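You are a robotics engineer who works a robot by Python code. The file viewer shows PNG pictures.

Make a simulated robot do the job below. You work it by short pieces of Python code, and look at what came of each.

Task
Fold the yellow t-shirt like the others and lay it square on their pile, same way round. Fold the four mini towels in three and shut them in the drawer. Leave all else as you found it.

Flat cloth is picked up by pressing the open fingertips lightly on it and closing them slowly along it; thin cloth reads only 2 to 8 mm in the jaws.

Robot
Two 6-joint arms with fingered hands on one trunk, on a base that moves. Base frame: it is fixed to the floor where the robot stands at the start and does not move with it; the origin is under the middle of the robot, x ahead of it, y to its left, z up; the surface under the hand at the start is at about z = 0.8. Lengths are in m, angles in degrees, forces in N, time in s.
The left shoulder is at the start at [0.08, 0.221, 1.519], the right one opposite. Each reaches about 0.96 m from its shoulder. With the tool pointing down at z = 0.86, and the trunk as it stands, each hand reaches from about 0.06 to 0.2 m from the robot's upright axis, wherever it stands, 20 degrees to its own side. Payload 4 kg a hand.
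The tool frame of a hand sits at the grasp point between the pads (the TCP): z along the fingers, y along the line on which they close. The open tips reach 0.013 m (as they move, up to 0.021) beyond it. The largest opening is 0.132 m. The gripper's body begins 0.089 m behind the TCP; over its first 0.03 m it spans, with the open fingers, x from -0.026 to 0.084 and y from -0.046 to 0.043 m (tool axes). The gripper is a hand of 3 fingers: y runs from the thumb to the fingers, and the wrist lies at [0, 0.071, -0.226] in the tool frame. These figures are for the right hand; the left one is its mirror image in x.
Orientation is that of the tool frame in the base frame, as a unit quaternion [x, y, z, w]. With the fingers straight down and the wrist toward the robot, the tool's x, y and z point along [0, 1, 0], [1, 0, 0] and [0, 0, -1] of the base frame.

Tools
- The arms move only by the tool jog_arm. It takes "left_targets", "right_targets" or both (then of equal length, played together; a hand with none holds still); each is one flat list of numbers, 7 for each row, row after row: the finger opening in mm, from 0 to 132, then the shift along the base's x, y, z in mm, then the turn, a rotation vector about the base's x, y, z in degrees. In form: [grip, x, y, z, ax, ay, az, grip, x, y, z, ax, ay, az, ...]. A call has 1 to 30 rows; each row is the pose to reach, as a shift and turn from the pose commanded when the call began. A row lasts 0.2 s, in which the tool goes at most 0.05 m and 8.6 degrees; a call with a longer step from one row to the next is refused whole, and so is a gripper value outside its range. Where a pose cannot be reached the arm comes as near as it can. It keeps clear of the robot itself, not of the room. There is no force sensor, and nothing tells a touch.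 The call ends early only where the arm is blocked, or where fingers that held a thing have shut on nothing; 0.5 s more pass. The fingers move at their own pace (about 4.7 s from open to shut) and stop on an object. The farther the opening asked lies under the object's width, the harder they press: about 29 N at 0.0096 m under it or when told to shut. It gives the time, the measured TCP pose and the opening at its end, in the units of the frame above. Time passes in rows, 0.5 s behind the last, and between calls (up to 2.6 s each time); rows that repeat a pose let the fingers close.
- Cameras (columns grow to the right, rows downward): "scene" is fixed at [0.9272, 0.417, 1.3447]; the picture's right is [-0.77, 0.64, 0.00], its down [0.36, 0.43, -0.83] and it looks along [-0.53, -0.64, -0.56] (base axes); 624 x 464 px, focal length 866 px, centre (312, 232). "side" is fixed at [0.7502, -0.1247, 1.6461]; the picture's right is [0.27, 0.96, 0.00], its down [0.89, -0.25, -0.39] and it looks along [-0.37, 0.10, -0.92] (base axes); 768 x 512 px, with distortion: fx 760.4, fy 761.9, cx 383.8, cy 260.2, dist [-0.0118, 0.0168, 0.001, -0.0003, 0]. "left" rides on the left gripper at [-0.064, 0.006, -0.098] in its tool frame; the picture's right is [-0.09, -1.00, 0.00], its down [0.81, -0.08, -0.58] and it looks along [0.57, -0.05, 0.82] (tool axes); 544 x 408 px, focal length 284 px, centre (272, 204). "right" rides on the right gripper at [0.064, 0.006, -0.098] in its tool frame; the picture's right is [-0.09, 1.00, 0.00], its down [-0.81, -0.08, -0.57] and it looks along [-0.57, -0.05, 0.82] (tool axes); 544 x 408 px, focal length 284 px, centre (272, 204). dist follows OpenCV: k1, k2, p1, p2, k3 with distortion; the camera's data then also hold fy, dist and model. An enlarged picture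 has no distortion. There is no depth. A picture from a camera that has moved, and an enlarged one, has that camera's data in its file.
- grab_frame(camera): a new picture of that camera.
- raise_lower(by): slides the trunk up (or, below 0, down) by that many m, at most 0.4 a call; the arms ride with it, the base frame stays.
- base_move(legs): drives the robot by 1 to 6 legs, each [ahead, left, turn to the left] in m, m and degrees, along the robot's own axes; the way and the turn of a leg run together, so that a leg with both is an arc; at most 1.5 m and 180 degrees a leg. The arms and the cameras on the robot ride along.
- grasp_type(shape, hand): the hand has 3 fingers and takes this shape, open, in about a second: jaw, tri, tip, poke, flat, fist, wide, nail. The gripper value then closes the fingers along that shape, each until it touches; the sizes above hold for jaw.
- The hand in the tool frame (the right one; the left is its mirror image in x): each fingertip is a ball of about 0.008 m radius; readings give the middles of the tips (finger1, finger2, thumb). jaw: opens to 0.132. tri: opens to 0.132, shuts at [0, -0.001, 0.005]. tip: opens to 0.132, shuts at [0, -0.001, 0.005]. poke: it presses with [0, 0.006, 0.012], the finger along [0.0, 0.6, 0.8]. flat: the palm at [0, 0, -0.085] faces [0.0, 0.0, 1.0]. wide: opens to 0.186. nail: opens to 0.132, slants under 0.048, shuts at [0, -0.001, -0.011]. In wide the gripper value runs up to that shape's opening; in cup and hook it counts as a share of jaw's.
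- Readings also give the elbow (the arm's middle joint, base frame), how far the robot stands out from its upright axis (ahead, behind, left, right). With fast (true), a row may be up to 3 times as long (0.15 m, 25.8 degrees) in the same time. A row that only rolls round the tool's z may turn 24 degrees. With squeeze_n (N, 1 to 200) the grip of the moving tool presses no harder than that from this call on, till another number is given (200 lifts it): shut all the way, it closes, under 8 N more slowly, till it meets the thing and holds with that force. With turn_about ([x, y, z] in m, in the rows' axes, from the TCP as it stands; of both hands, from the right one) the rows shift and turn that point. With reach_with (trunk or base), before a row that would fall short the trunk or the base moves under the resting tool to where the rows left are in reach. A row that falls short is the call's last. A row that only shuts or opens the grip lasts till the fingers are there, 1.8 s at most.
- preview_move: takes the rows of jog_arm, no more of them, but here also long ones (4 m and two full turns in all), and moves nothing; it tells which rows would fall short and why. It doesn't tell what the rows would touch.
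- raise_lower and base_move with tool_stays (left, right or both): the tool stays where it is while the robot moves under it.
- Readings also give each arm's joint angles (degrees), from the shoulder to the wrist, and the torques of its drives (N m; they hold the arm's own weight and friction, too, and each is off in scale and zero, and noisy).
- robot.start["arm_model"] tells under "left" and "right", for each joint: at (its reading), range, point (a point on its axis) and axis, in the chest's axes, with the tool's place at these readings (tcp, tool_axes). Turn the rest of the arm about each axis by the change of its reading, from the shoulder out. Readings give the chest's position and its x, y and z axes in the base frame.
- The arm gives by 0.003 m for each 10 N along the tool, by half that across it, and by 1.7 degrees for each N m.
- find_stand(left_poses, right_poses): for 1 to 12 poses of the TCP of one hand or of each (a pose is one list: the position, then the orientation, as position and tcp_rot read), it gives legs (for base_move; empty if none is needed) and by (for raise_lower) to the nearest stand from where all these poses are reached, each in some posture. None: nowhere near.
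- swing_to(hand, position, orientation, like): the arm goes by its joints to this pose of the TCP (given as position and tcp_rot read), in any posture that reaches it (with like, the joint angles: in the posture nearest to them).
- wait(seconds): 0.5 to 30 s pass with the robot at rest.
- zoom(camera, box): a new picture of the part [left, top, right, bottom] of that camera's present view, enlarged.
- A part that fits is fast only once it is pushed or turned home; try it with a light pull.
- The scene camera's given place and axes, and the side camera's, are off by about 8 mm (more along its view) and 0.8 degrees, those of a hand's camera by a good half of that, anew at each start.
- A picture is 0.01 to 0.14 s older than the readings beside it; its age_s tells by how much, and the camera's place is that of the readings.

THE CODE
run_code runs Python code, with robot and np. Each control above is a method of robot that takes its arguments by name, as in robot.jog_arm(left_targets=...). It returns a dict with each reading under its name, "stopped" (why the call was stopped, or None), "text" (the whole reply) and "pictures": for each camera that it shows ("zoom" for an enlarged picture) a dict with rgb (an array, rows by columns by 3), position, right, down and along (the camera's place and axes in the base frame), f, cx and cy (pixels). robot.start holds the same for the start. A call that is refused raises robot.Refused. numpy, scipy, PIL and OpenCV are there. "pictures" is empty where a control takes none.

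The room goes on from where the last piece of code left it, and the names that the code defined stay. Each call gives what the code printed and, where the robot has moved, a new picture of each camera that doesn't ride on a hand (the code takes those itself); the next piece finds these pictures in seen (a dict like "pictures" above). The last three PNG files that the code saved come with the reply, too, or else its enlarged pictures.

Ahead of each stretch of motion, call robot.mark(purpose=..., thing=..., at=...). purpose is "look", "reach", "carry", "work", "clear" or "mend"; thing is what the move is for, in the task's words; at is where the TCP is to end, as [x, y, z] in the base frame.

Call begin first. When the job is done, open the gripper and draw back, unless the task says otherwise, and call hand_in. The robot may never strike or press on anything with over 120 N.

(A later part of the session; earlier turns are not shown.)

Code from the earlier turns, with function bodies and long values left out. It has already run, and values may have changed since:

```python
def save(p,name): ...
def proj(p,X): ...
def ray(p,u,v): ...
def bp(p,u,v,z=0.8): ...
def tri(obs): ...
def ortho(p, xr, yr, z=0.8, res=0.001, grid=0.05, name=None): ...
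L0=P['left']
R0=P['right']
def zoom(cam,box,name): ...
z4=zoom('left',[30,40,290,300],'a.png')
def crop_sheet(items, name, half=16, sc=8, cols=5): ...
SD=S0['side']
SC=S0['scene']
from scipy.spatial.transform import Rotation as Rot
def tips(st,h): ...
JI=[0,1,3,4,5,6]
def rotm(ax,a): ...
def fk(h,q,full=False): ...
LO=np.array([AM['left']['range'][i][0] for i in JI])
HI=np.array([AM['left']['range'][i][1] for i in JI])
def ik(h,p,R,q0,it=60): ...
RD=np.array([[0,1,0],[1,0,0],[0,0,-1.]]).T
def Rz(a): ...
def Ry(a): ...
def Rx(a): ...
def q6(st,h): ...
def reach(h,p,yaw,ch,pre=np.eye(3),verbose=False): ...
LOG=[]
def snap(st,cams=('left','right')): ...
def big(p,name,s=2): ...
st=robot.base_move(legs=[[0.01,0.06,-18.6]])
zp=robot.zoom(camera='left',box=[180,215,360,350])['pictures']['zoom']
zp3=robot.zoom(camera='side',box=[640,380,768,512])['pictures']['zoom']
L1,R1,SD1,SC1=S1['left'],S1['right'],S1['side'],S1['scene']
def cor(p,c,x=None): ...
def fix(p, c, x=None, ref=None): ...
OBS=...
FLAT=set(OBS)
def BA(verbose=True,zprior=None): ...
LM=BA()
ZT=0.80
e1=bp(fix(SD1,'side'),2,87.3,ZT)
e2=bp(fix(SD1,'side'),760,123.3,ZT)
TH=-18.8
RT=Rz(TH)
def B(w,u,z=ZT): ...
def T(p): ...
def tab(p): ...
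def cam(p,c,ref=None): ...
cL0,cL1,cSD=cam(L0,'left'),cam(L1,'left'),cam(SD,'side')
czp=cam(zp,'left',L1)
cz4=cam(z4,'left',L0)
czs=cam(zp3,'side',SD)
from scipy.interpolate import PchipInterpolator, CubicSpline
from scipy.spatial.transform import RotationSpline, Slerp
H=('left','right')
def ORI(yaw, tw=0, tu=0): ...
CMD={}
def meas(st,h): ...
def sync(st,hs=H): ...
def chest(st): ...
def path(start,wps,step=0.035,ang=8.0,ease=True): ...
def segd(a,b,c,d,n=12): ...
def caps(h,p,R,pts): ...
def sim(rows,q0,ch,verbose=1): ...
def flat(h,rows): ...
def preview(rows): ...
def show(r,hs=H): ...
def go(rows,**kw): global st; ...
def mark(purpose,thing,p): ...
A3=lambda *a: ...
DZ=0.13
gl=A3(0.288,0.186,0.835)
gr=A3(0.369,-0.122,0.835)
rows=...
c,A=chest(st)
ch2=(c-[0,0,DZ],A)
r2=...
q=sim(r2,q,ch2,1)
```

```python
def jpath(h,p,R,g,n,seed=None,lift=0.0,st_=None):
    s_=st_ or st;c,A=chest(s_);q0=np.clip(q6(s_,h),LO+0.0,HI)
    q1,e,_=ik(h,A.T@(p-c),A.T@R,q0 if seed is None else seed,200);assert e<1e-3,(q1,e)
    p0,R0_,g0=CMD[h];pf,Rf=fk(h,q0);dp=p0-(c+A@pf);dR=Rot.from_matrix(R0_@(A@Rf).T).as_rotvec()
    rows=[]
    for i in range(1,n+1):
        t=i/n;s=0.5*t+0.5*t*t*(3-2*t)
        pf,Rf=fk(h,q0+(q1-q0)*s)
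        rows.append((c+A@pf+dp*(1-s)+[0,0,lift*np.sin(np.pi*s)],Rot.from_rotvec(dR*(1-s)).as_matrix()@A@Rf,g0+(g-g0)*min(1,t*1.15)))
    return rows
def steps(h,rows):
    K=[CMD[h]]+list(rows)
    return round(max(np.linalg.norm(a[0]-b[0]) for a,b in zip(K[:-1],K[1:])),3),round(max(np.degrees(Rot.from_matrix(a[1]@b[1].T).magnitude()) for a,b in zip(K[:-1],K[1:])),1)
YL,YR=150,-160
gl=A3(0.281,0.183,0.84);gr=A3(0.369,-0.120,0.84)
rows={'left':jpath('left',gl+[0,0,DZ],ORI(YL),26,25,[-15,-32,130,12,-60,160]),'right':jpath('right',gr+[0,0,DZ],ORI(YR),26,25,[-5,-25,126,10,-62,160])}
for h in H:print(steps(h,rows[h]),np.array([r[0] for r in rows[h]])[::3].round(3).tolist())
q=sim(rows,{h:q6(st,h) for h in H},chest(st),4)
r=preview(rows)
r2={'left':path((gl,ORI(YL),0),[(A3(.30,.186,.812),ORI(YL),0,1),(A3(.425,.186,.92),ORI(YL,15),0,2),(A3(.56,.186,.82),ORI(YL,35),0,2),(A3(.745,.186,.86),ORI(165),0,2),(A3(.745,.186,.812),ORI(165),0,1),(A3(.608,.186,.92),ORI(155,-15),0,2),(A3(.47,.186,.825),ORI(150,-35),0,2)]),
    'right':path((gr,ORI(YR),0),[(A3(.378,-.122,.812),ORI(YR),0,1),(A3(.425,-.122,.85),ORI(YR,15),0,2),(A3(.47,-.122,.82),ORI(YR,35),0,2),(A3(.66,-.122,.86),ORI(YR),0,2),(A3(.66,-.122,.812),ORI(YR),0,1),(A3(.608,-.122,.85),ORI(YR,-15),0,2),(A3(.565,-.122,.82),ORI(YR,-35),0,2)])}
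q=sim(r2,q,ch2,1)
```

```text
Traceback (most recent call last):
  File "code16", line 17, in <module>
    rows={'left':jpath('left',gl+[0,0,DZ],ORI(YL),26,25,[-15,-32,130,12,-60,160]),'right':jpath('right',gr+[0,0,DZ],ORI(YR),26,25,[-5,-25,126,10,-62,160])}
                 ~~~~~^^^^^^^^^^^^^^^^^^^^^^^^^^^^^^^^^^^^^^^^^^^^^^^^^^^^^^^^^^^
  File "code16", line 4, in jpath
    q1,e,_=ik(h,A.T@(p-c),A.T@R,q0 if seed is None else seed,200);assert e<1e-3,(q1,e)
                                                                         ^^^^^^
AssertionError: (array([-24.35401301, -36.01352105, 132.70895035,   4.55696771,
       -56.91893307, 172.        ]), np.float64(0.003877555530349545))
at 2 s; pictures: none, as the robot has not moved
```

```python
YL,YR=144,-161
gl=A3(0.2857,0.189,0.84);gr=A3(0.371,-0.1175,0.84)
rows={'left':jpath('left',gl+[0,0,DZ],ORI(YL),26,25,[-15,-32,130,12,-60,160]),'right':jpath('right',gr+[0,0,DZ],ORI(YR),26,25,[-5,-25,126,10,-62,160])}
for h in H:print(steps(h,rows[h]),np.array([r[0] for r in rows[h]])[::3].round(3).tolist())
q=sim(rows,{h:q6(st,h) for h in H},chest(st),4)
r=preview(rows)
r2={'left':path((gl,ORI(YL),0),[(A3(.30,.186,.812),ORI(YL),0,1),(A3(.425,.186,.92),ORI(152,15),0,2),(A3(.56,.186,.82),ORI(160,35),0,2),(A3(.745,.186,.86),ORI(163),0,2),(A3(.745,.186,.812),ORI(163),0,1),(A3(.608,.186,.92),ORI(158,-15),0,2),(A3(.47,.186,.825),ORI(150,-30),0,2)]),
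    'right':path((gr,ORI(YR),0),[(A3(.378,-.122,.812),ORI(YR),0,1),(A3(.425,-.122,.85),ORI(YR,15),0,2),(A3(.47,-.122,.82),ORI(YR,35),0,2),(A3(.66,-.122,.86),ORI(YR),0,2),(A3(.66,-.122,.812),ORI(YR),0,1),(A3(.608,-.122,.85),ORI(YR,-15),0,2),(A3(.565,-.122,.82),ORI(YR,-30),0,2)])}
q=sim(r2,q,ch2,1)
```

```text
(np.float64(0.026), np.float64(7.9)) [[0.661, 0.235, 0.974], [0.658, 0.24, 0.936], [0.636, 0.246, 0.899], [0.589, 0.25, 0.874], [0.52, 0.249, 0.864], [0.442, 0.241, 0.872], [0.372, 0.224, 0.896], [0.319, 0.205, 0.933], [0.286, 0.189, 0.97]]
(np.float64(0.022), np.float64(9.0)) [[0.575, -0.309, 0.894], [0.582, -0.312, 0.882], [0.577, -0.312, 0.878], [0.553, -0.303, 0.884], [0.51, -0.281, 0.894], [0.461, -0.245, 0.905], [0.419, -0.198, 0.921], [0.389, -0.152, 0.945], [0.371, -0.118, 0.97]]
 0 l [-5, 58, 12, 3, -108, 8] e2 dq7 elb[0.42, 0.25, 1.35] wr[0.72, 0.23, 1.2] | r [14, 36, 40, -10, -113, -12] e0 dq4 elb[0.32, -0.22, 1.24] wr[0.64, -0.3, 1.12] | gap 0.320 upper/upper
 4 l [-7, 43, 33, 4, -105, 28] e0 dq6 elb[0.36, 0.25, 1.27] wr[0.68, 0.21, 1.16] | r [12, 28, 53, -7, -107, 11] e0 dq7 elb[0.29, -0.2, 1.2] wr[0.61, -0.27, 1.11] | gap 0.320 upper/upper
 8 l [-9, 26, 55, 6, -96, 56] e0 dq7 elb[0.28, 0.25, 1.2] wr[0.61, 0.2, 1.11] | r [8, 17, 68, -4, -98, 43] e0 dq8 elb[0.22, -0.18, 1.17] wr[0.56, -0.23, 1.1] | gap 0.304 wrist/wrist
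12 l [-12, 8, 78, 8, -85, 86] e0 dq8 elb[0.17, 0.26, 1.15] wr[0.5, 0.19, 1.09] | r [5, 5, 85, 0, -88, 79] e0 dq9 elb[0.15, -0.17, 1.15] wr[0.49, -0.19, 1.11] | gap 0.255 wrist/wrist
16 l [-15, -10, 100, 10, -75, 116] e0 dq7 elb[0.05, 0.29, 1.14] wr[0.39, 0.2, 1.11] | r [1, -7, 102, 4, -78, 114] e0 dq8 elb[0.07, -0.16, 1.14] wr[0.42, -0.16, 1.13] | gap 0.226 wrist/wrist
20 l [-17, -25, 119, 12, -65, 142] e0 dq6 elb[-0.04, 0.32, 1.16] wr[0.29, 0.22, 1.15] | r [-3, -17, 116, 8, -69, 144] e0 dq7 elb[0.01, -0.16, 1.15] wr[0.35, -0.15, 1.17] | gap 0.218 wrist/wrist
24 l [-19, -35, 132, 13, -59, 160] e0 dq3 elb[-0.1, 0.34, 1.19] wr[0.23, 0.23, 1.2] | r [-5, -24, 126, 10, -63, 165] e0 dq4 elb[-0.04, -0.17, 1.16] wr[0.3, -0.14, 1.2] | gap 0.216 palm/wrist
every row is in reach
left fingertips at the last pose, as now bent (base frame): [[0.295, 0.157, 0.967], [0.276, 0.143, 0.967], [0.372, 0.028, 0.968]]
right fingertips at the last pose, as now bent (base frame): [[0.238, -0.241, 0.967], [0.238, -0.217, 0.967], [0.387, -0.229, 0.968]]
 0 l [-18, -33, 127, 14, -56, 158] e0 dq6 elb[-0.08, 0.33, 1.05] wr[0.24, 0.23, 1.04] | r [-4, -23, 121, 11, -59, 162] e0 dq5 elb[-0.03, -0.17, 1.03] wr[0.31, -0.14, 1.04] | gap 0.216 palm/wrist
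 1 l [-14, -19, 128, 13, -78, 164] e0 dq22 elb[-0.0, 0.3, 1.02] wr[0.32, 0.22, 1.1] | r [-3, -15, 119, 11, -73, 165] e0 dq14 elb[0.02, -0.16, 1.02] wr[0.36, -0.14, 1.06] | gap 0.210 palm/wrist
 2 l [-10, 0, 121, 14, -96, 169] e0 dq19 elb[0.11, 0.28, 1.01] wr[0.42, 0.22, 1.15] | r [-2, -5, 114, 11, -85, 167] e0 dq12 elb[0.08, -0.16, 1.01] wr[0.42, -0.14, 1.09] | gap 0.209 palm/wrist
 3 l [-9, 12, 96, 13, -94, 170] e0 dq25 elb[0.19, 0.26, 1.03] wr[0.53, 0.21, 1.1] | r [-2, 3, 102, 12, -91, 168] e0 dq12 elb[0.14, -0.16, 1.02] wr[0.48, -0.14, 1.07] | gap 0.210 wrist/wrist
 4 l [-8, 30, 60, 12, -85, 171] e0 dq36 elb[0.3, 0.25, 1.08] wr[0.63, 0.21, 1.04] | r [-2, 13, 85, 12, -94, 168] e0 dq16 elb[0.2, -0.16, 1.03] wr[0.54, -0.14, 1.04] | gap 0.216 wrist/wrist
 5 l [-7, 38, 52, 10, -68, 168] e0 dq17 elb[0.34, 0.25, 1.12] wr[0.68, 0.21, 1.08] | r [-2, 18, 83, 12, -80, 165] e0 dq14 elb[0.24, -0.16, 1.05] wr[0.58, -0.14, 1.08] | gap 0.218 wrist/wrist
 6 l [-7, 38, 53, 8, -52, 167] e0 dq16 elb[0.34, 0.25, 1.12] wr[0.68, 0.21, 1.09] | r [-1, 21, 81, 12, -64, 161] e0 dq17 elb[0.25, -0.16, 1.05] wr[0.59, -0.14, 1.09] | gap 0.213 wrist/wrist
 7 l [-7, 40, 41, 10, -42, 165] e0 dq12 elb[0.35, 0.25, 1.13] wr[0.68, 0.21, 1.04] | r [-1, 21, 73, 13, -56, 159] e0 dq8 elb[0.25, -0.16, 1.05] wr[0.59, -0.14, 1.04] | gap 0.213 wrist/wrist
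 8 l [-8, 23, 77, 8, -54, 165] e0 dq36 elb[0.26, 0.26, 1.06] wr[0.6, 0.21, 1.08] | r [-2, 13, 86, 13, -53, 158] e0 dq13 elb[0.2, -0.16, 1.03] wr[0.54, -0.14, 1.05] | gap 0.210 wrist/wrist
 9 l [-10, 7, 106, 7, -59, 165] e0 dq29 elb[0.16, 0.27, 1.02] wr[0.49, 0.21, 1.12] | r [-2, 4, 98, 14, -49, 157] e0 dq12 elb[0.14, -0.16, 1.02] wr[0.48, -0.14, 1.05] | gap 0.212 palm/wrist
10 l [-12, -8, 116, 8, -48, 160] e0 dq15 elb[0.06, 0.28, 1.01] wr[0.39, 0.22, 1.08] | r [-2, -4, 102, 16, -39, 154] e0 dq11 elb[0.09, -0.16, 1.01] wr[0.44, -0.14, 1.03] | gap 0.209 palm/wrist
11 l [-15, -23, 112, 13, -23, 150] e0 dq24 elb[-0.03, 0.31, 1.03] wr[0.3, 0.22, 0.99] | r [-3, -10, 101, 23, -24, 145] e0 dq14 elb[0.05, -0.16, 1.01] wr[0.39, -0.14, 0.98] | gap 0.213 palm/wrist
at 2 s; pictures: scene, side
```

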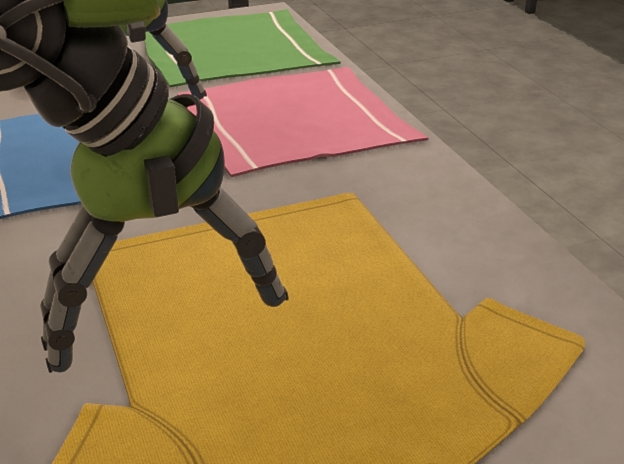

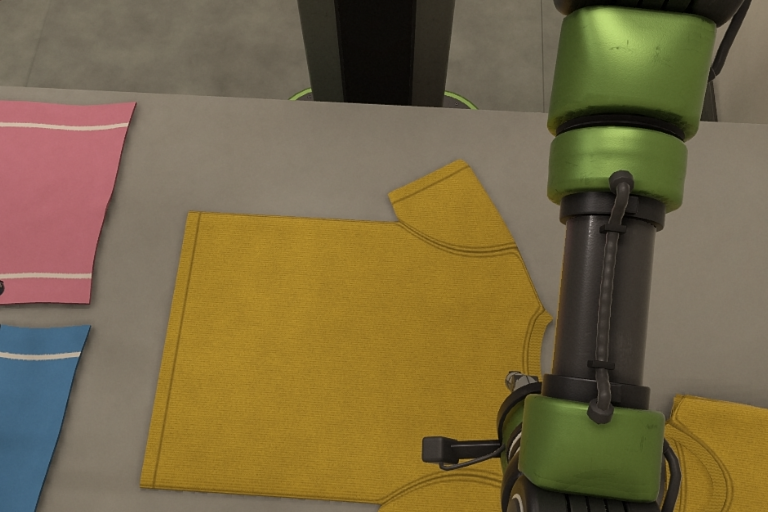

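```python
rows={'left':jpath('left',gl+[0,0,DZ],ORI(YL),26,27,[-15,-32,130,12,-60,160],lift=0.06),'right':jpath('right',gr+[0,0,DZ],ORI(YR),26,27,[-5,-25,126,10,-62,160],lift=0.03)}
print([steps(h,rows[h]) for h in H])
r=preview(rows)
if 'every row' in r['text']:
    mark('reach','yellow t-shirt',gl)
    go(rows)
    s=snap(st,('left','right','side','scene'))
    big(s['left'],'a.png');big(s['right'],'b.png')
```

```text
[(np.float64(0.024), np.float64(7.3)), (np.float64(0.02), np.float64(8.3))]
every row is in reach
left fingertips at the last pose, as now bent (base frame): [[0.295, 0.157, 0.967], [0.276, 0.143, 0.967], [0.372, 0.028, 0.968]]
right fingertips at the last pose, as now bent (base frame): [[0.238, -0.241, 0.967], [0.238, -0.217, 0.967], [0.387, -0.229, 0.968]]
t 7.5 stopped None
left [0.2818 0.1908 0.9721] d [-3.9  1.8  2.1] dR [ 0.2 -0.   0.1] gap 0.027 q [-20, -36, 133, 12, -59, 161] tq [0.61, -1.54, 8.69, 0.17, 0.75, -0.06]
   tips [[-0.0121, 0.0216, 0.0055], [0.0119, 0.0217, 0.0041], [0.0007, -0.0217, 0.0042]] z [0.9667 0.968  0.9679]
right [ 0.369  -0.116   0.9721] d [-2.   1.5  2.1] dR [-0.1  0.1 -0. ] gap 0.0252 q [-5, -24, 127, 10, -64, 165] tq [0.12, -0.05, 4.03, 0.03, 0.68, -0.02]
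   tips [[0.0119, 0.0205, 0.0055], [-0.0115, 0.021, 0.0053], [0.0005, -0.0215, 0.0037]] z [0.9666 0.9668 0.9684]
at 8 s; pictures: scene, side, a.png, b.png
```

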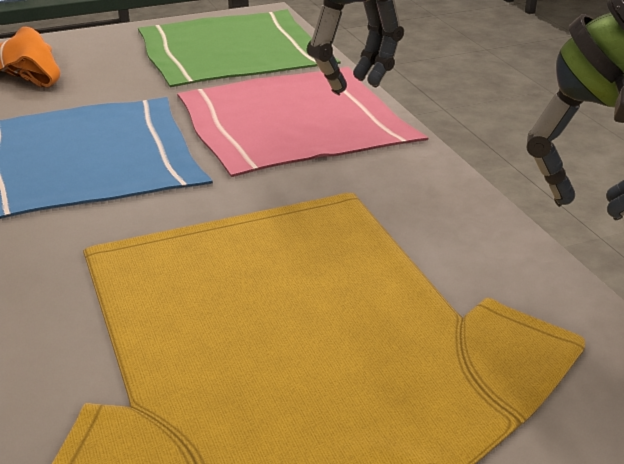

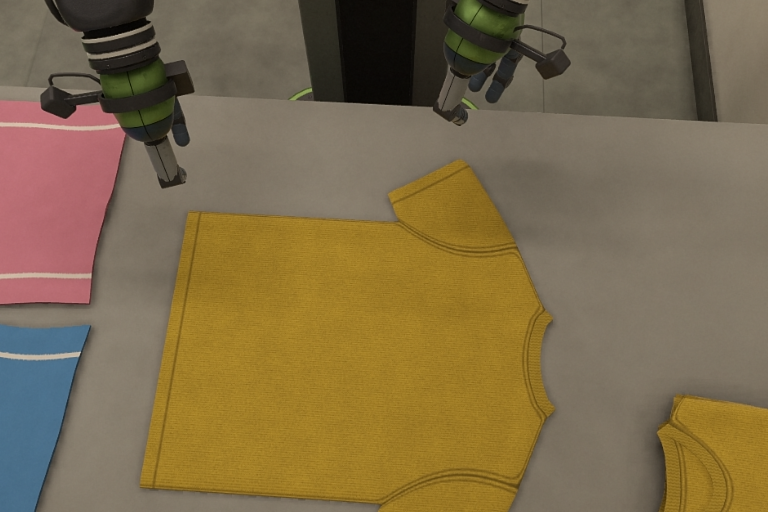

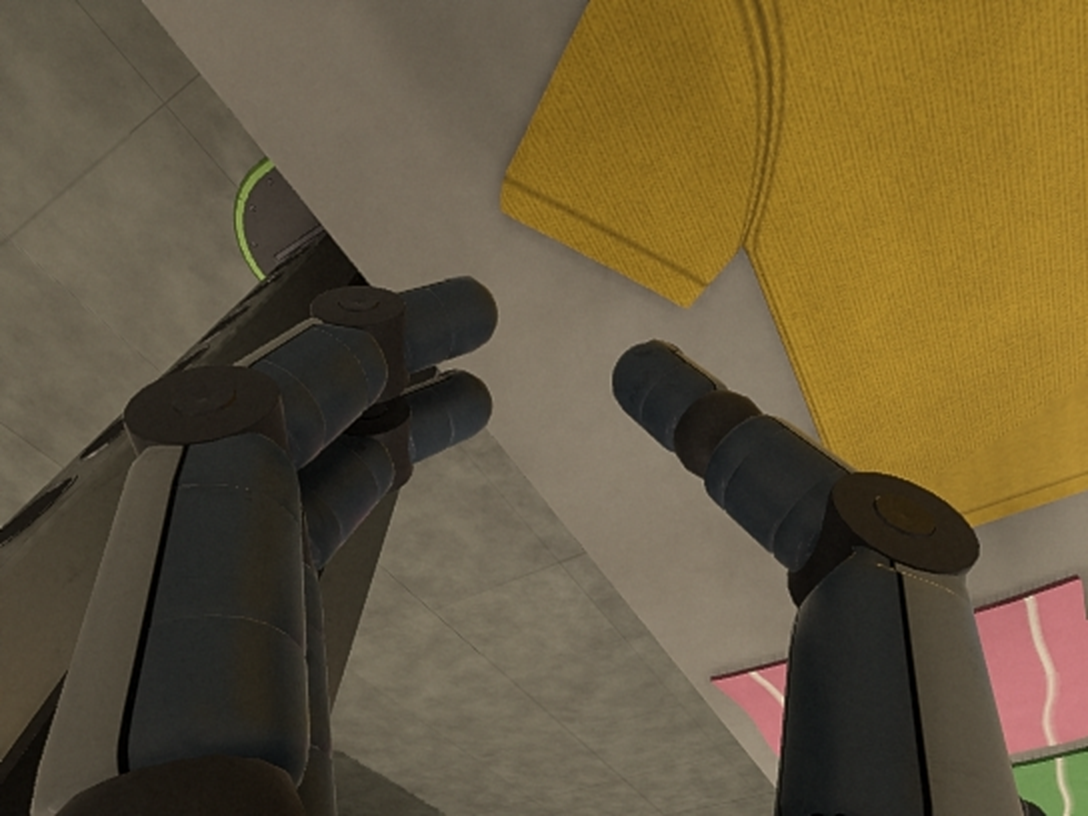

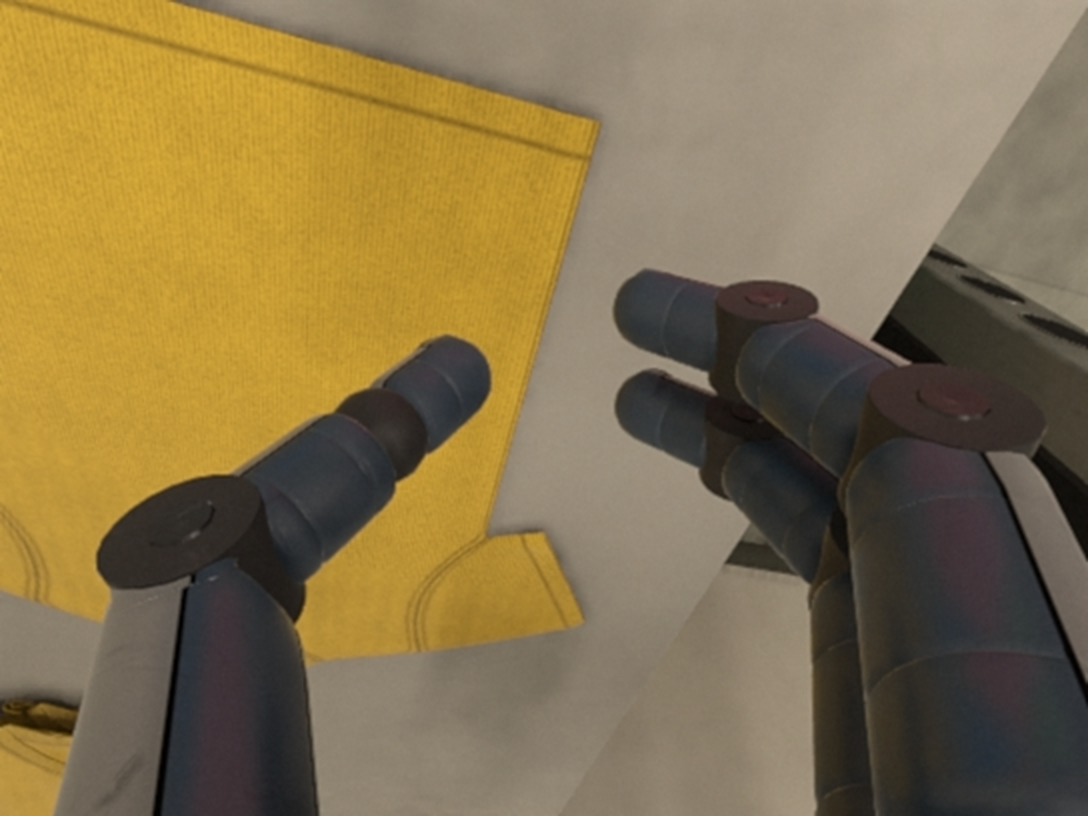

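```python
S2=LOG[2];L2,R2=S2['left'],S2['right']
it=[]
for c,p in(('left',L2),('right',R2)):
    for n,X in LM.items():
        u,v=proj(fix(p,c),X)
        if 0<u<544 and 0<v<408: it.append((f'{n} {c}',p,u,v))
for n in('blueS4',):
    u,v=proj(fix(S2['scene'],'scene'),LM[n]);print(u,v)
crop_sheet(it,'a.png')
print(st['chest position'],st['chest axes'],st['robot x, y, heading'])
```

```text
-3.0628553923465347 120.23239848825696
[0.0196, 0.0584, 1.5188] [[0.9481, -0.318, 0.0001], [0.318, 0.9481, -0.0001], [0.0, 0.0001, 1.0]] [0.0165, 0.0581, -18.5]
at 8 s; pictures: a.png
```

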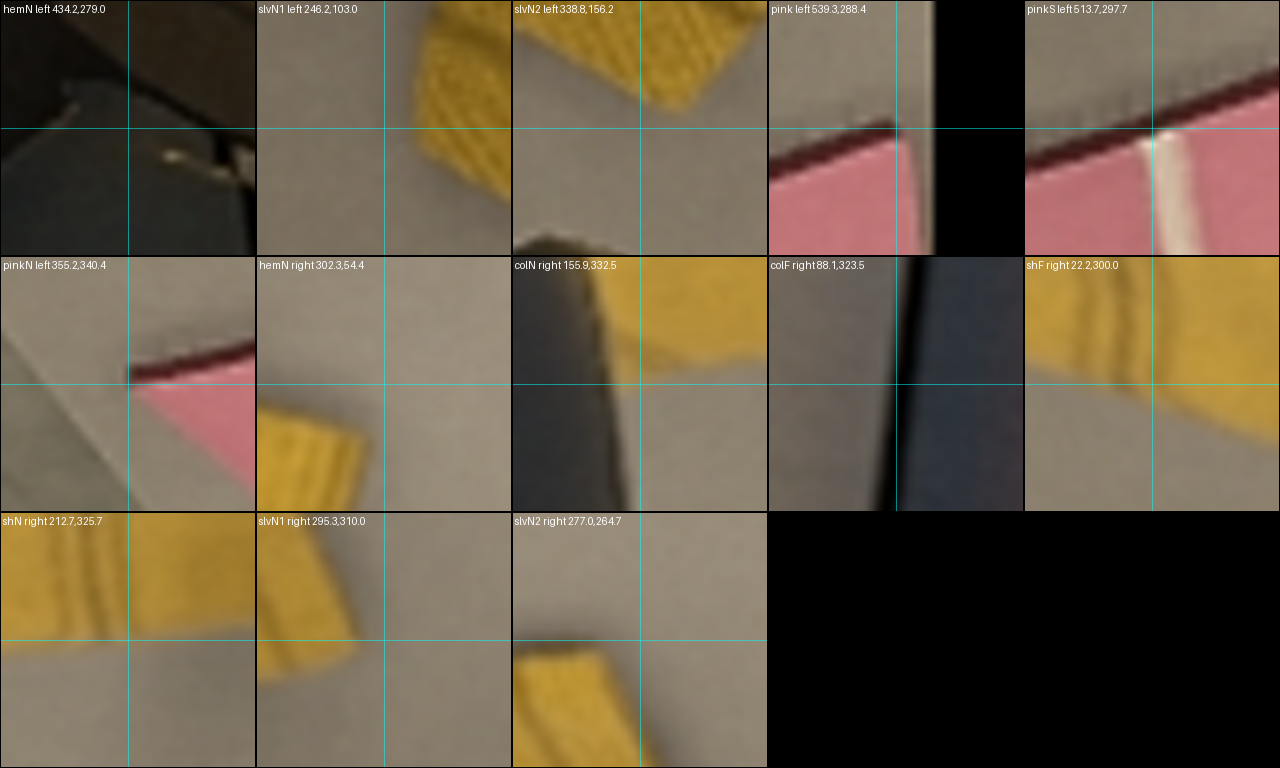

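```python
OBS['slvN1']+=[('left',L2,249.8,105),('right',R2,292.3,311.3)]
OBS['slvN2']+=[('left',L2,344.2,154.6),('right',R2,272.2,266.3)]
OBS['pink']+=[('left',L2,540.3,288.9)];OBS['pinkS']+=[('left',L2,514.5,298.5)];OBS['pinkN']+=[('left',L2,355.2,340.7)]
OBS['hemN']+=[('right',R2,300.4,60.7)];OBS['shF']+=[('right',R2,19,300.2)];OBS['shN']+=[('right',R2,209.2,325.5)]
SC2=S2['scene']
OBS['blue3']=[('right',R1,219,304.5),('scene',SC2,167,97)];OBS['pink3']=[('right',R1,205,309.5),('scene',SC2,178,93)];OBS['green']=[('right',R1,214,326.5),('scene',SC2,171,84)];OBS['blueS3']=[('right',R1,251,303),('scene',SC2,144.5,100)]
crop_sheet([(n,)+OBS[n][1][1:] for n in('blue3','pink3','green','blueS3')],'a.png')
FLAT|={'blue3','pink3','green','blueS3'}
LM=BA()
for k,v in LM.items():print(k,T(v).round(4))
```

```text
hemF [ 0.6007 -0.3551  0.8042] [[0.7, -0.2], [-0.2, -0.4], [0.0, 0.1]]
hemN [ 0.2867 -0.2495  0.8051] [[0.3, -0.1], [0.9, -0.1], [-0.4, -0.4]]
colN [0.538  0.1402 0.8047] [[-0.0, -0.4], [-0.2, -0.4], [0.0, 0.5]]
colF [0.6386 0.1063 0.804 ] [[0.5, -0.2], [0.2, -0.6], [-0.2, 0.5]]
shF [0.7075 0.0382 0.8051] [[-1.0, 2.2], [0.6, 0.9], [0.1, -0.1]]
shN [0.4406 0.1293 0.8048] [[-0.3, 0.4], [-0.2, -0.2], [-0.2, 0.3], [0.9, 0.4]]
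slvN1 [0.3056 0.1009 0.8046] [[-0.2, 0.2], [0.0, -2.9], [-0.2, -1.1], [0.1, -0.2]]
slvN2 [ 0.329  -0.0039  0.8065] [[0.1, 0.0], [-2.2, 0.6], [-0.7, 0.4], [0.0, 0.1]]
blue [ 0.4038 -0.3855  0.8056] [[-0.1, 0.2], [0.6, 0.2], [0.1, 0.1]]
pink [ 0.376  -0.3835  0.8052] [[-0.2, 0.2], [-0.2, -0.1], [0.1, 0.2], [0.1, 0.0], [0.0, -0.0]]
pinkS [ 0.3421 -0.3768  0.8057] [[0.1, -0.2], [0.3, 0.0], [0.1, 0.1], [0.1, -0.3]]
pinkN [ 0.1086 -0.2917  0.8048] [[-0.1, -0.2], [0.3, 0.1], [0.9, -0.1]]
blueS4 [ 0.5407 -0.7301  0.8049] [[-0.2, -0.2], [0.2, 0.1]]
blueS2 [ 0.6341 -0.479   0.8051] [[-0.1, -0.1], [-0.2, -0.0]]
blue3 [ 0.3093 -0.64    0.8049] [[0.3, -0.1], [0.4, -0.3]]
pink3 [ 0.2901 -0.6417  0.8048] [[-0.3, -0.0], [-0.4, -0.0]]
green [ 0.2824 -0.6743  0.8051] [[-0.5, 0.3], [-0.8, 0.8]]
blueS3 [ 0.342  -0.6515  0.805 ] [[0.1, 0.0], [0.1, 0.1]]
side 0 left 0 [ 0.1 -0.9]
side 0 left 2 [ 1.1 -0.5]
side 0 right 2 [-1.8  0.1]
side 1 left 2 [ 1.  -0.7]
scene 0 left 2 [0.7 1.1]
scene 0 right 0 [-0.7 -0.7]
scene 0 right 2 [ 0.1 -1.3]
scene 1 left 1 [-0.7  0.8]
scene 1 left 2 [1.3 0.1]
side [ 4.3 -1.4 -9.4] [-0.25 -0.32 -0.27]
scene [ 4.9 -7.3 -2. ] [0.53 0.4  0.24]
left [-1.5  2.  -5.7] [-0.13 -0.01 -0.32]
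right [-2.4  0.6  3.2] [-0.1   0.68 -0.39]
z top of cloth 0.805 +- 0.0013
hemF [ 0.6831 -0.1426  0.8042]
hemN [ 0.3518 -0.1438  0.8051]
colN [0.4641 0.3061 0.8047]
colF [0.5703 0.3064 0.804 ]
shF [0.6574 0.2641 0.8051]
shN [0.3754 0.2644 0.8048]
slvN1 [0.2568 0.194  0.8046]
slvN2 [0.3127 0.1023 0.8065]
blue [ 0.5065 -0.2348  0.8056]
pink [ 0.4795 -0.2419  0.8052]
pinkS [ 0.4453 -0.2464  0.8057]
pinkN [ 0.1968 -0.2412  0.8048]
blueS4 [ 0.7471 -0.5168  0.8049]
blueS2 [ 0.7546 -0.2491  0.8051]
blue3 [ 0.4991 -0.5062  0.8049]
pink3 [ 0.4814 -0.5139  0.8048]
green [ 0.4846 -0.5473  0.8051]
blueS3 [ 0.5337 -0.5065  0.805 ]
at 8 s; pictures: a.png
```

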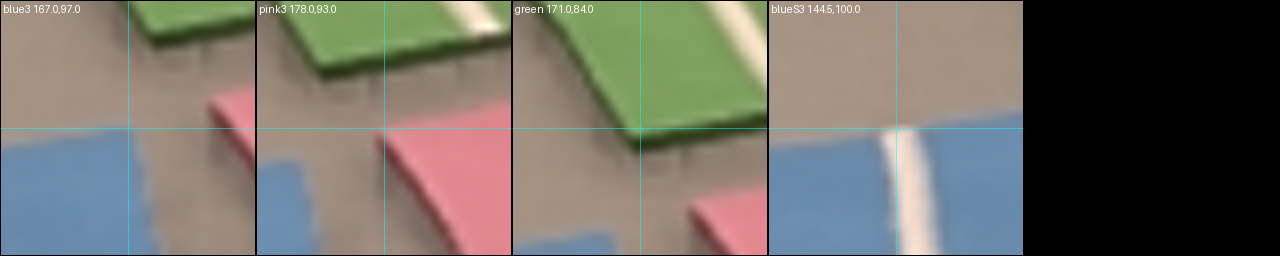

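```python
mark('reach','yellow t-shirt',gl)
st=robot.raise_lower(by=-0.135)
for h in H:CMD[h][0]=CMD[h][0]-[0,0,0.135]
show(st);print(st['chest position'],st['stands out'])
s=snap(st)
big(s['left'],'a.png');big(s['right'],'b.png')
```

```text
t 9.6 stopped None
left [0.2827 0.191  0.838 ] d [-3.  2.  3.] dR [ 0.2 -0.   0.1] gap 0.027 q [-19, -36, 133, 12, -59, 160] tq [0.75, -1.49, 8.24, 0.15, 0.65, -0.09]
   tips [[-0.0121, 0.0216, 0.0055], [0.0119, 0.0217, 0.0041], [0.0007, -0.0217, 0.0042]] z [0.8326 0.8339 0.8338]
right [ 0.3702 -0.1157  0.8378] d [-0.8  1.8  2.8] dR [-0.2 -0.1  0.1] gap 0.0252 q [-5, -24, 127, 10, -64, 165] tq [0.8, -0.3, 4.18, 0.11, 0.62, -0.01]
   tips [[0.0119, 0.0205, 0.0055], [-0.0115, 0.021, 0.0053], [0.0005, -0.0215, 0.0037]] z [0.8323 0.8325 0.8341]
[0.0202, 0.0581, 1.3838] [0.43, 0.29, 0.35, 0.3]
at 10 s; pictures: scene, side, a.png, b.png
```

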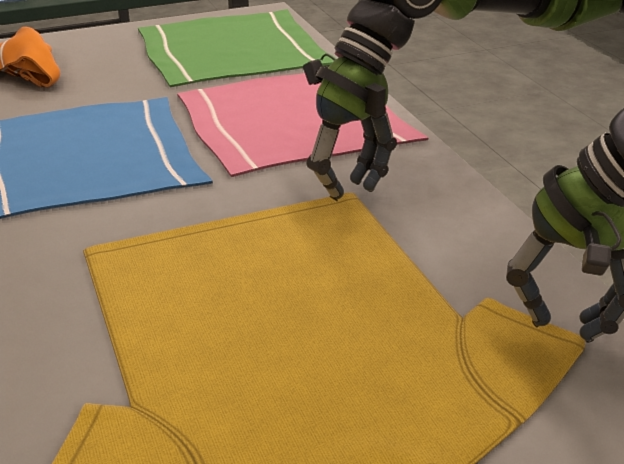

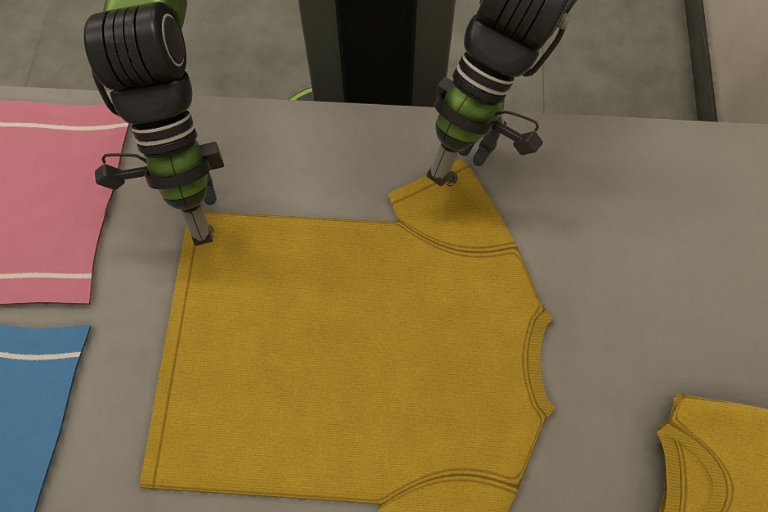

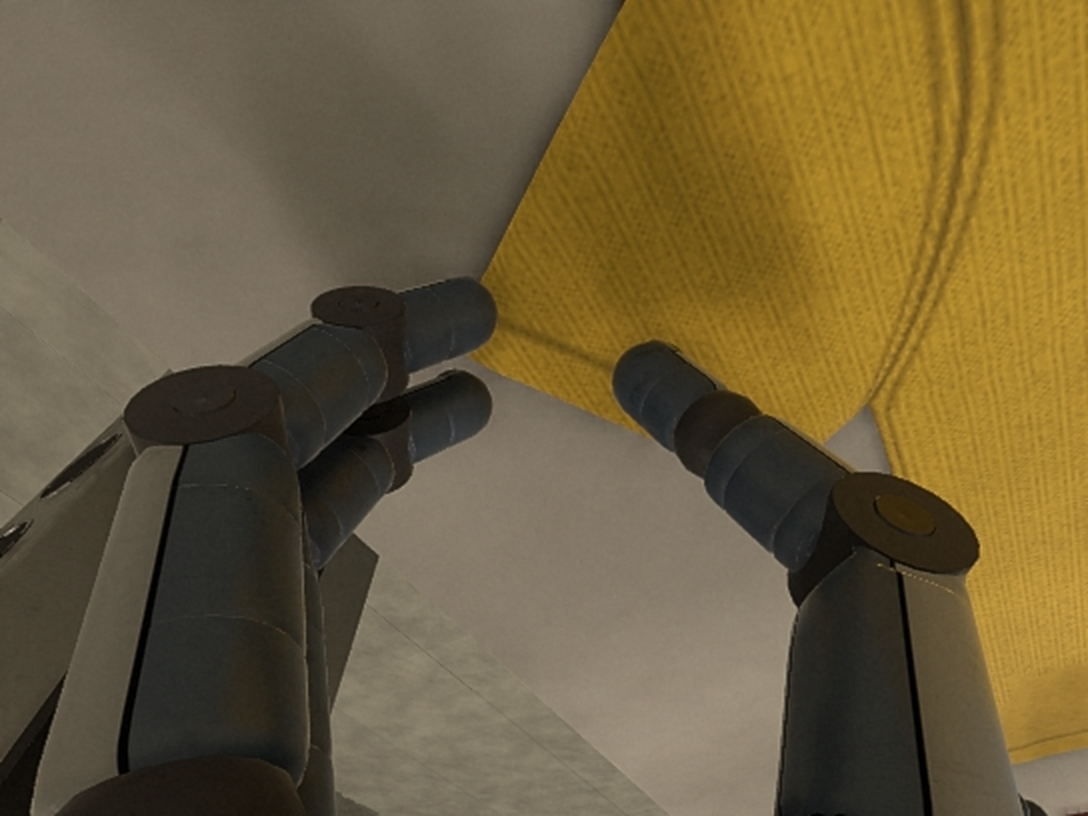

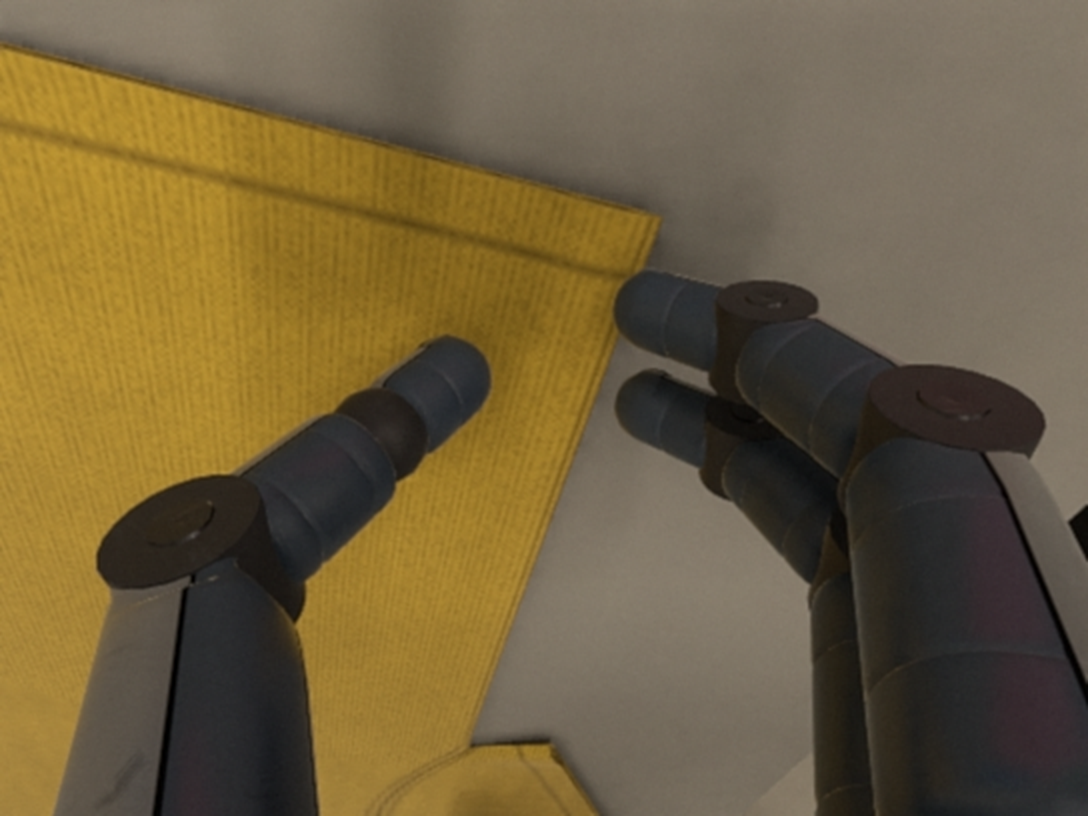

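```python
L3,R3=s['left'],s['right']
OBS['hemN']+=[('right',R3,330.7,107.8)]
LM=BA(False);print(T(LM['hemN']),T(LM['slvN1']))
sync(st)
pl=A3(0.288,0.1875,0.8125);pr=A3(0.373,-0.115,0.8125)
rows={'left':path(CMD['left'],[(pl+[0,0,0.008],ORI(YL),26,2),(pl,ORI(YL),26,3)]),'right':path(CMD['right'],[(pr+[0,0,0.008],ORI(YR),26,2),(pr,ORI(YR),26,3)])}
mark('reach','yellow t-shirt',pl)
go(rows)
s=snap(st)
big(s['left'],'a.png');big(s['right'],'b.png')
```

```text
side [ 4.3 -1.6 -9.6] [-0.27 -0.32 -0.25]
scene [ 4.8 -7.3 -2.2] [0.52 0.41 0.26]
left [-1.6  1.8 -5.6] [-0.14 -0.02 -0.29]
right [-3.   0.9  3.3] [-0.07  0.76 -0.32]
z top of cloth 0.8047 +- 0.0013
[ 0.35148645 -0.14410969  0.80475826] [0.25677318 0.1941357  0.80446684]
t 11.2 stopped None
left [0.2879 0.1869 0.8157] d [-0.1 -0.6  3.2] dR [ 0.  -0.3 -0. ] gap 0.0266 q [-20, -35, 129, 12, -56, 160] tq [0.48, -3.88, 4.82, 0.1, -0.02, -0.14]
   tips [[-0.0121, 0.0216, 0.0055], [0.0119, 0.0217, 0.0041], [0.0003, -0.0215, 0.0042]] z [0.8102 0.8115 0.8116]
right [ 0.3728 -0.115   0.8157] d [-0.2  0.   3.2] dR [ 0.4 -0.3 -0. ] gap 0.0266 q [-5, -24, 123, 11, -60, 164] tq [0.42, -2.8, 1.78, 0.14, 0.03, 0.0]
   tips [[0.0127, 0.0203, 0.0046], [-0.0115, 0.021, 0.0053], [-0.0004, -0.0207, 0.0041]] z [0.8109 0.8103 0.8117]
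at 11 s; pictures: scene, side, a.png, b.png
```

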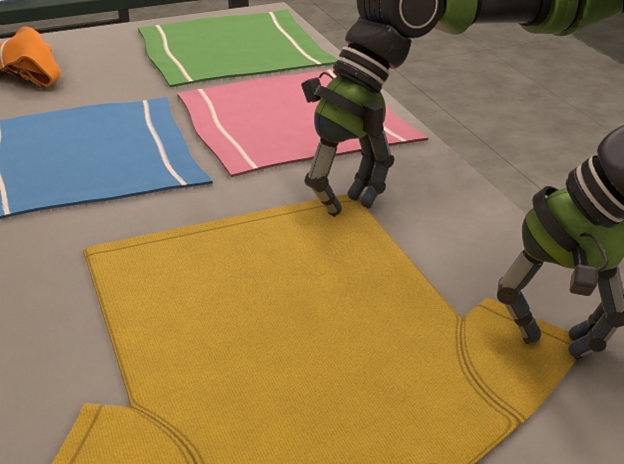

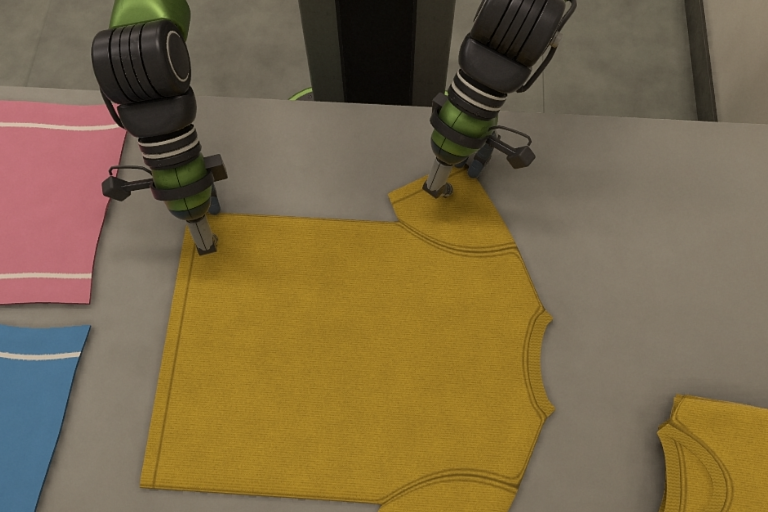

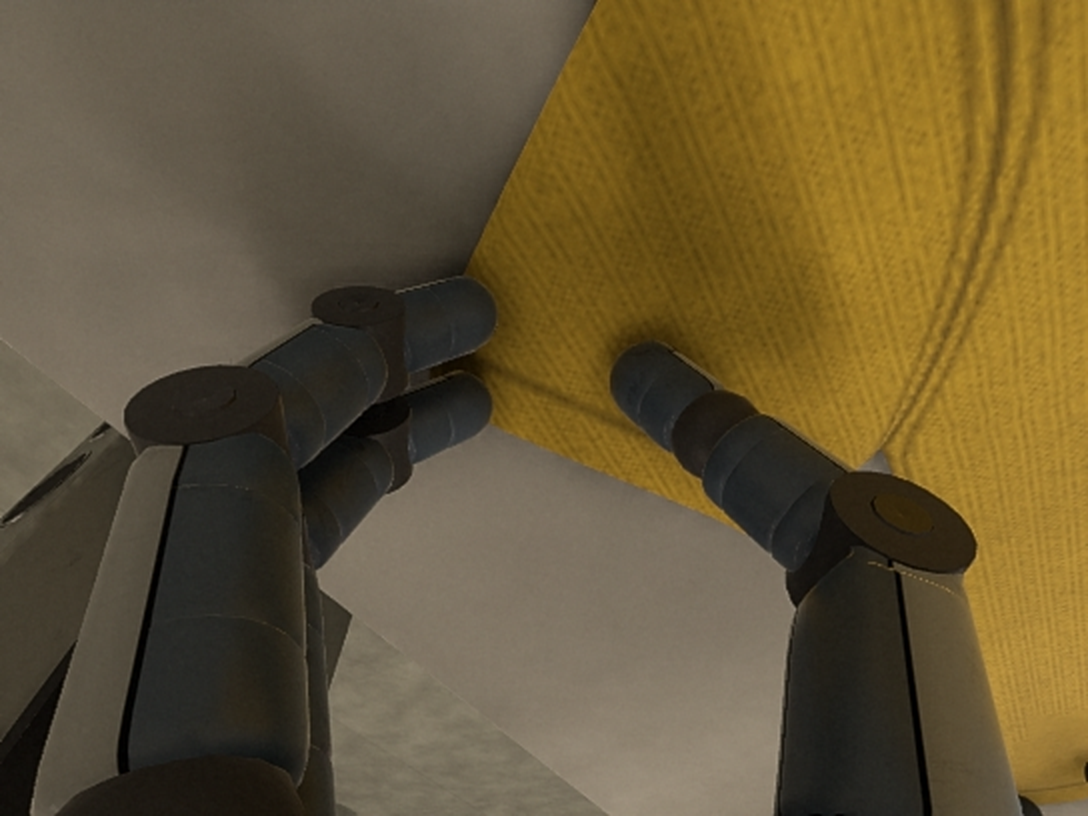

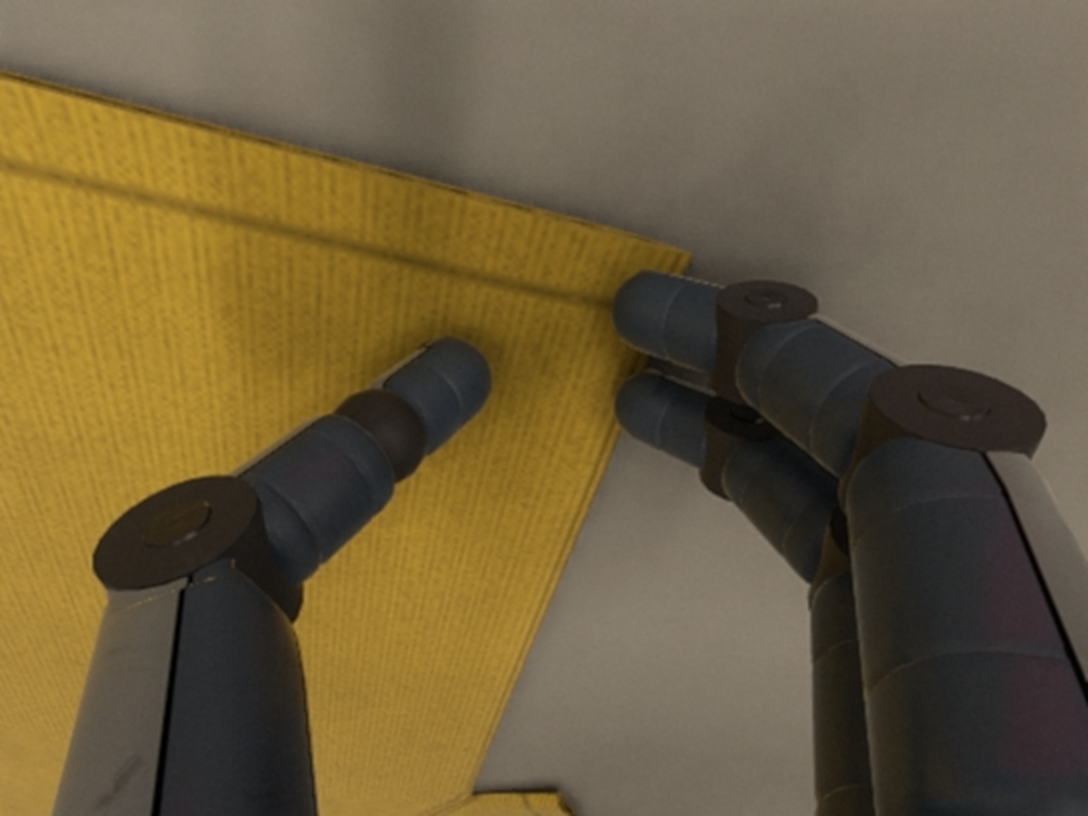

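```python
def pinch_rows(h,keep,g0=None,dz=0.0,gend=4,rate=3.7,hold=3):
    # keep=+1: fingers stay, -1: thumb stays, 0: both move
    p,R,g=CMD[h];g0=g if g0 is None else g0;y=R[:,1].copy();y[2]=0;y/=np.linalg.norm(y)
    n=int(np.ceil(g0/rate));rows=[]
    for i in range(1,n+1):
        gi=g0*(1-i/n)
        rows.append((p+keep*y*(g0-max(gi,gend))/2000+[0,0,dz*min(1,i/2)],R,gi))
    return rows+[rows[-1]]*hold
mark('work','yellow t-shirt',CMD['left'][0])
go({h:pinch_rows(h,-1,dz=0.001,hold=2) for h in H})
s=snap(st)
big(s['left'],'a.png');big(s['right'],'b.png')
```

```text
t 13.7 stopped None
left [0.2962 0.1809 0.8135] d [-0.7 -0.1 -0. ] dR [0.3 0.  0.1] gap 0.0076 q [-21, -33, 128, 11, -56, 162] tq [0.91, -0.94, 7.64, 0.15, 0.61, -0.1]
   tips [[-0.0122, 0.0067, 0.0036], [0.012, 0.0064, 0.0029], [-0.0002, -0.0036, 0.0001]] z [0.81   0.8106 0.8134]
right [ 0.3821 -0.1115  0.8134] d [-1.3 -0.1 -0.1] dR [ 0.4 -0.   0.1] gap 0.0086 q [-5, -22, 121, 10, -60, 165] tq [0.41, -0.73, 3.42, 0.12, 0.56, -0.07]
   tips [[0.0123, 0.0078, 0.0034], [-0.0118, 0.0074, 0.003], [0.0002, -0.0046, -0.0005]] z [0.8099 0.8104 0.8139]
at 14 s; pictures: scene, side, a.png, b.png
```

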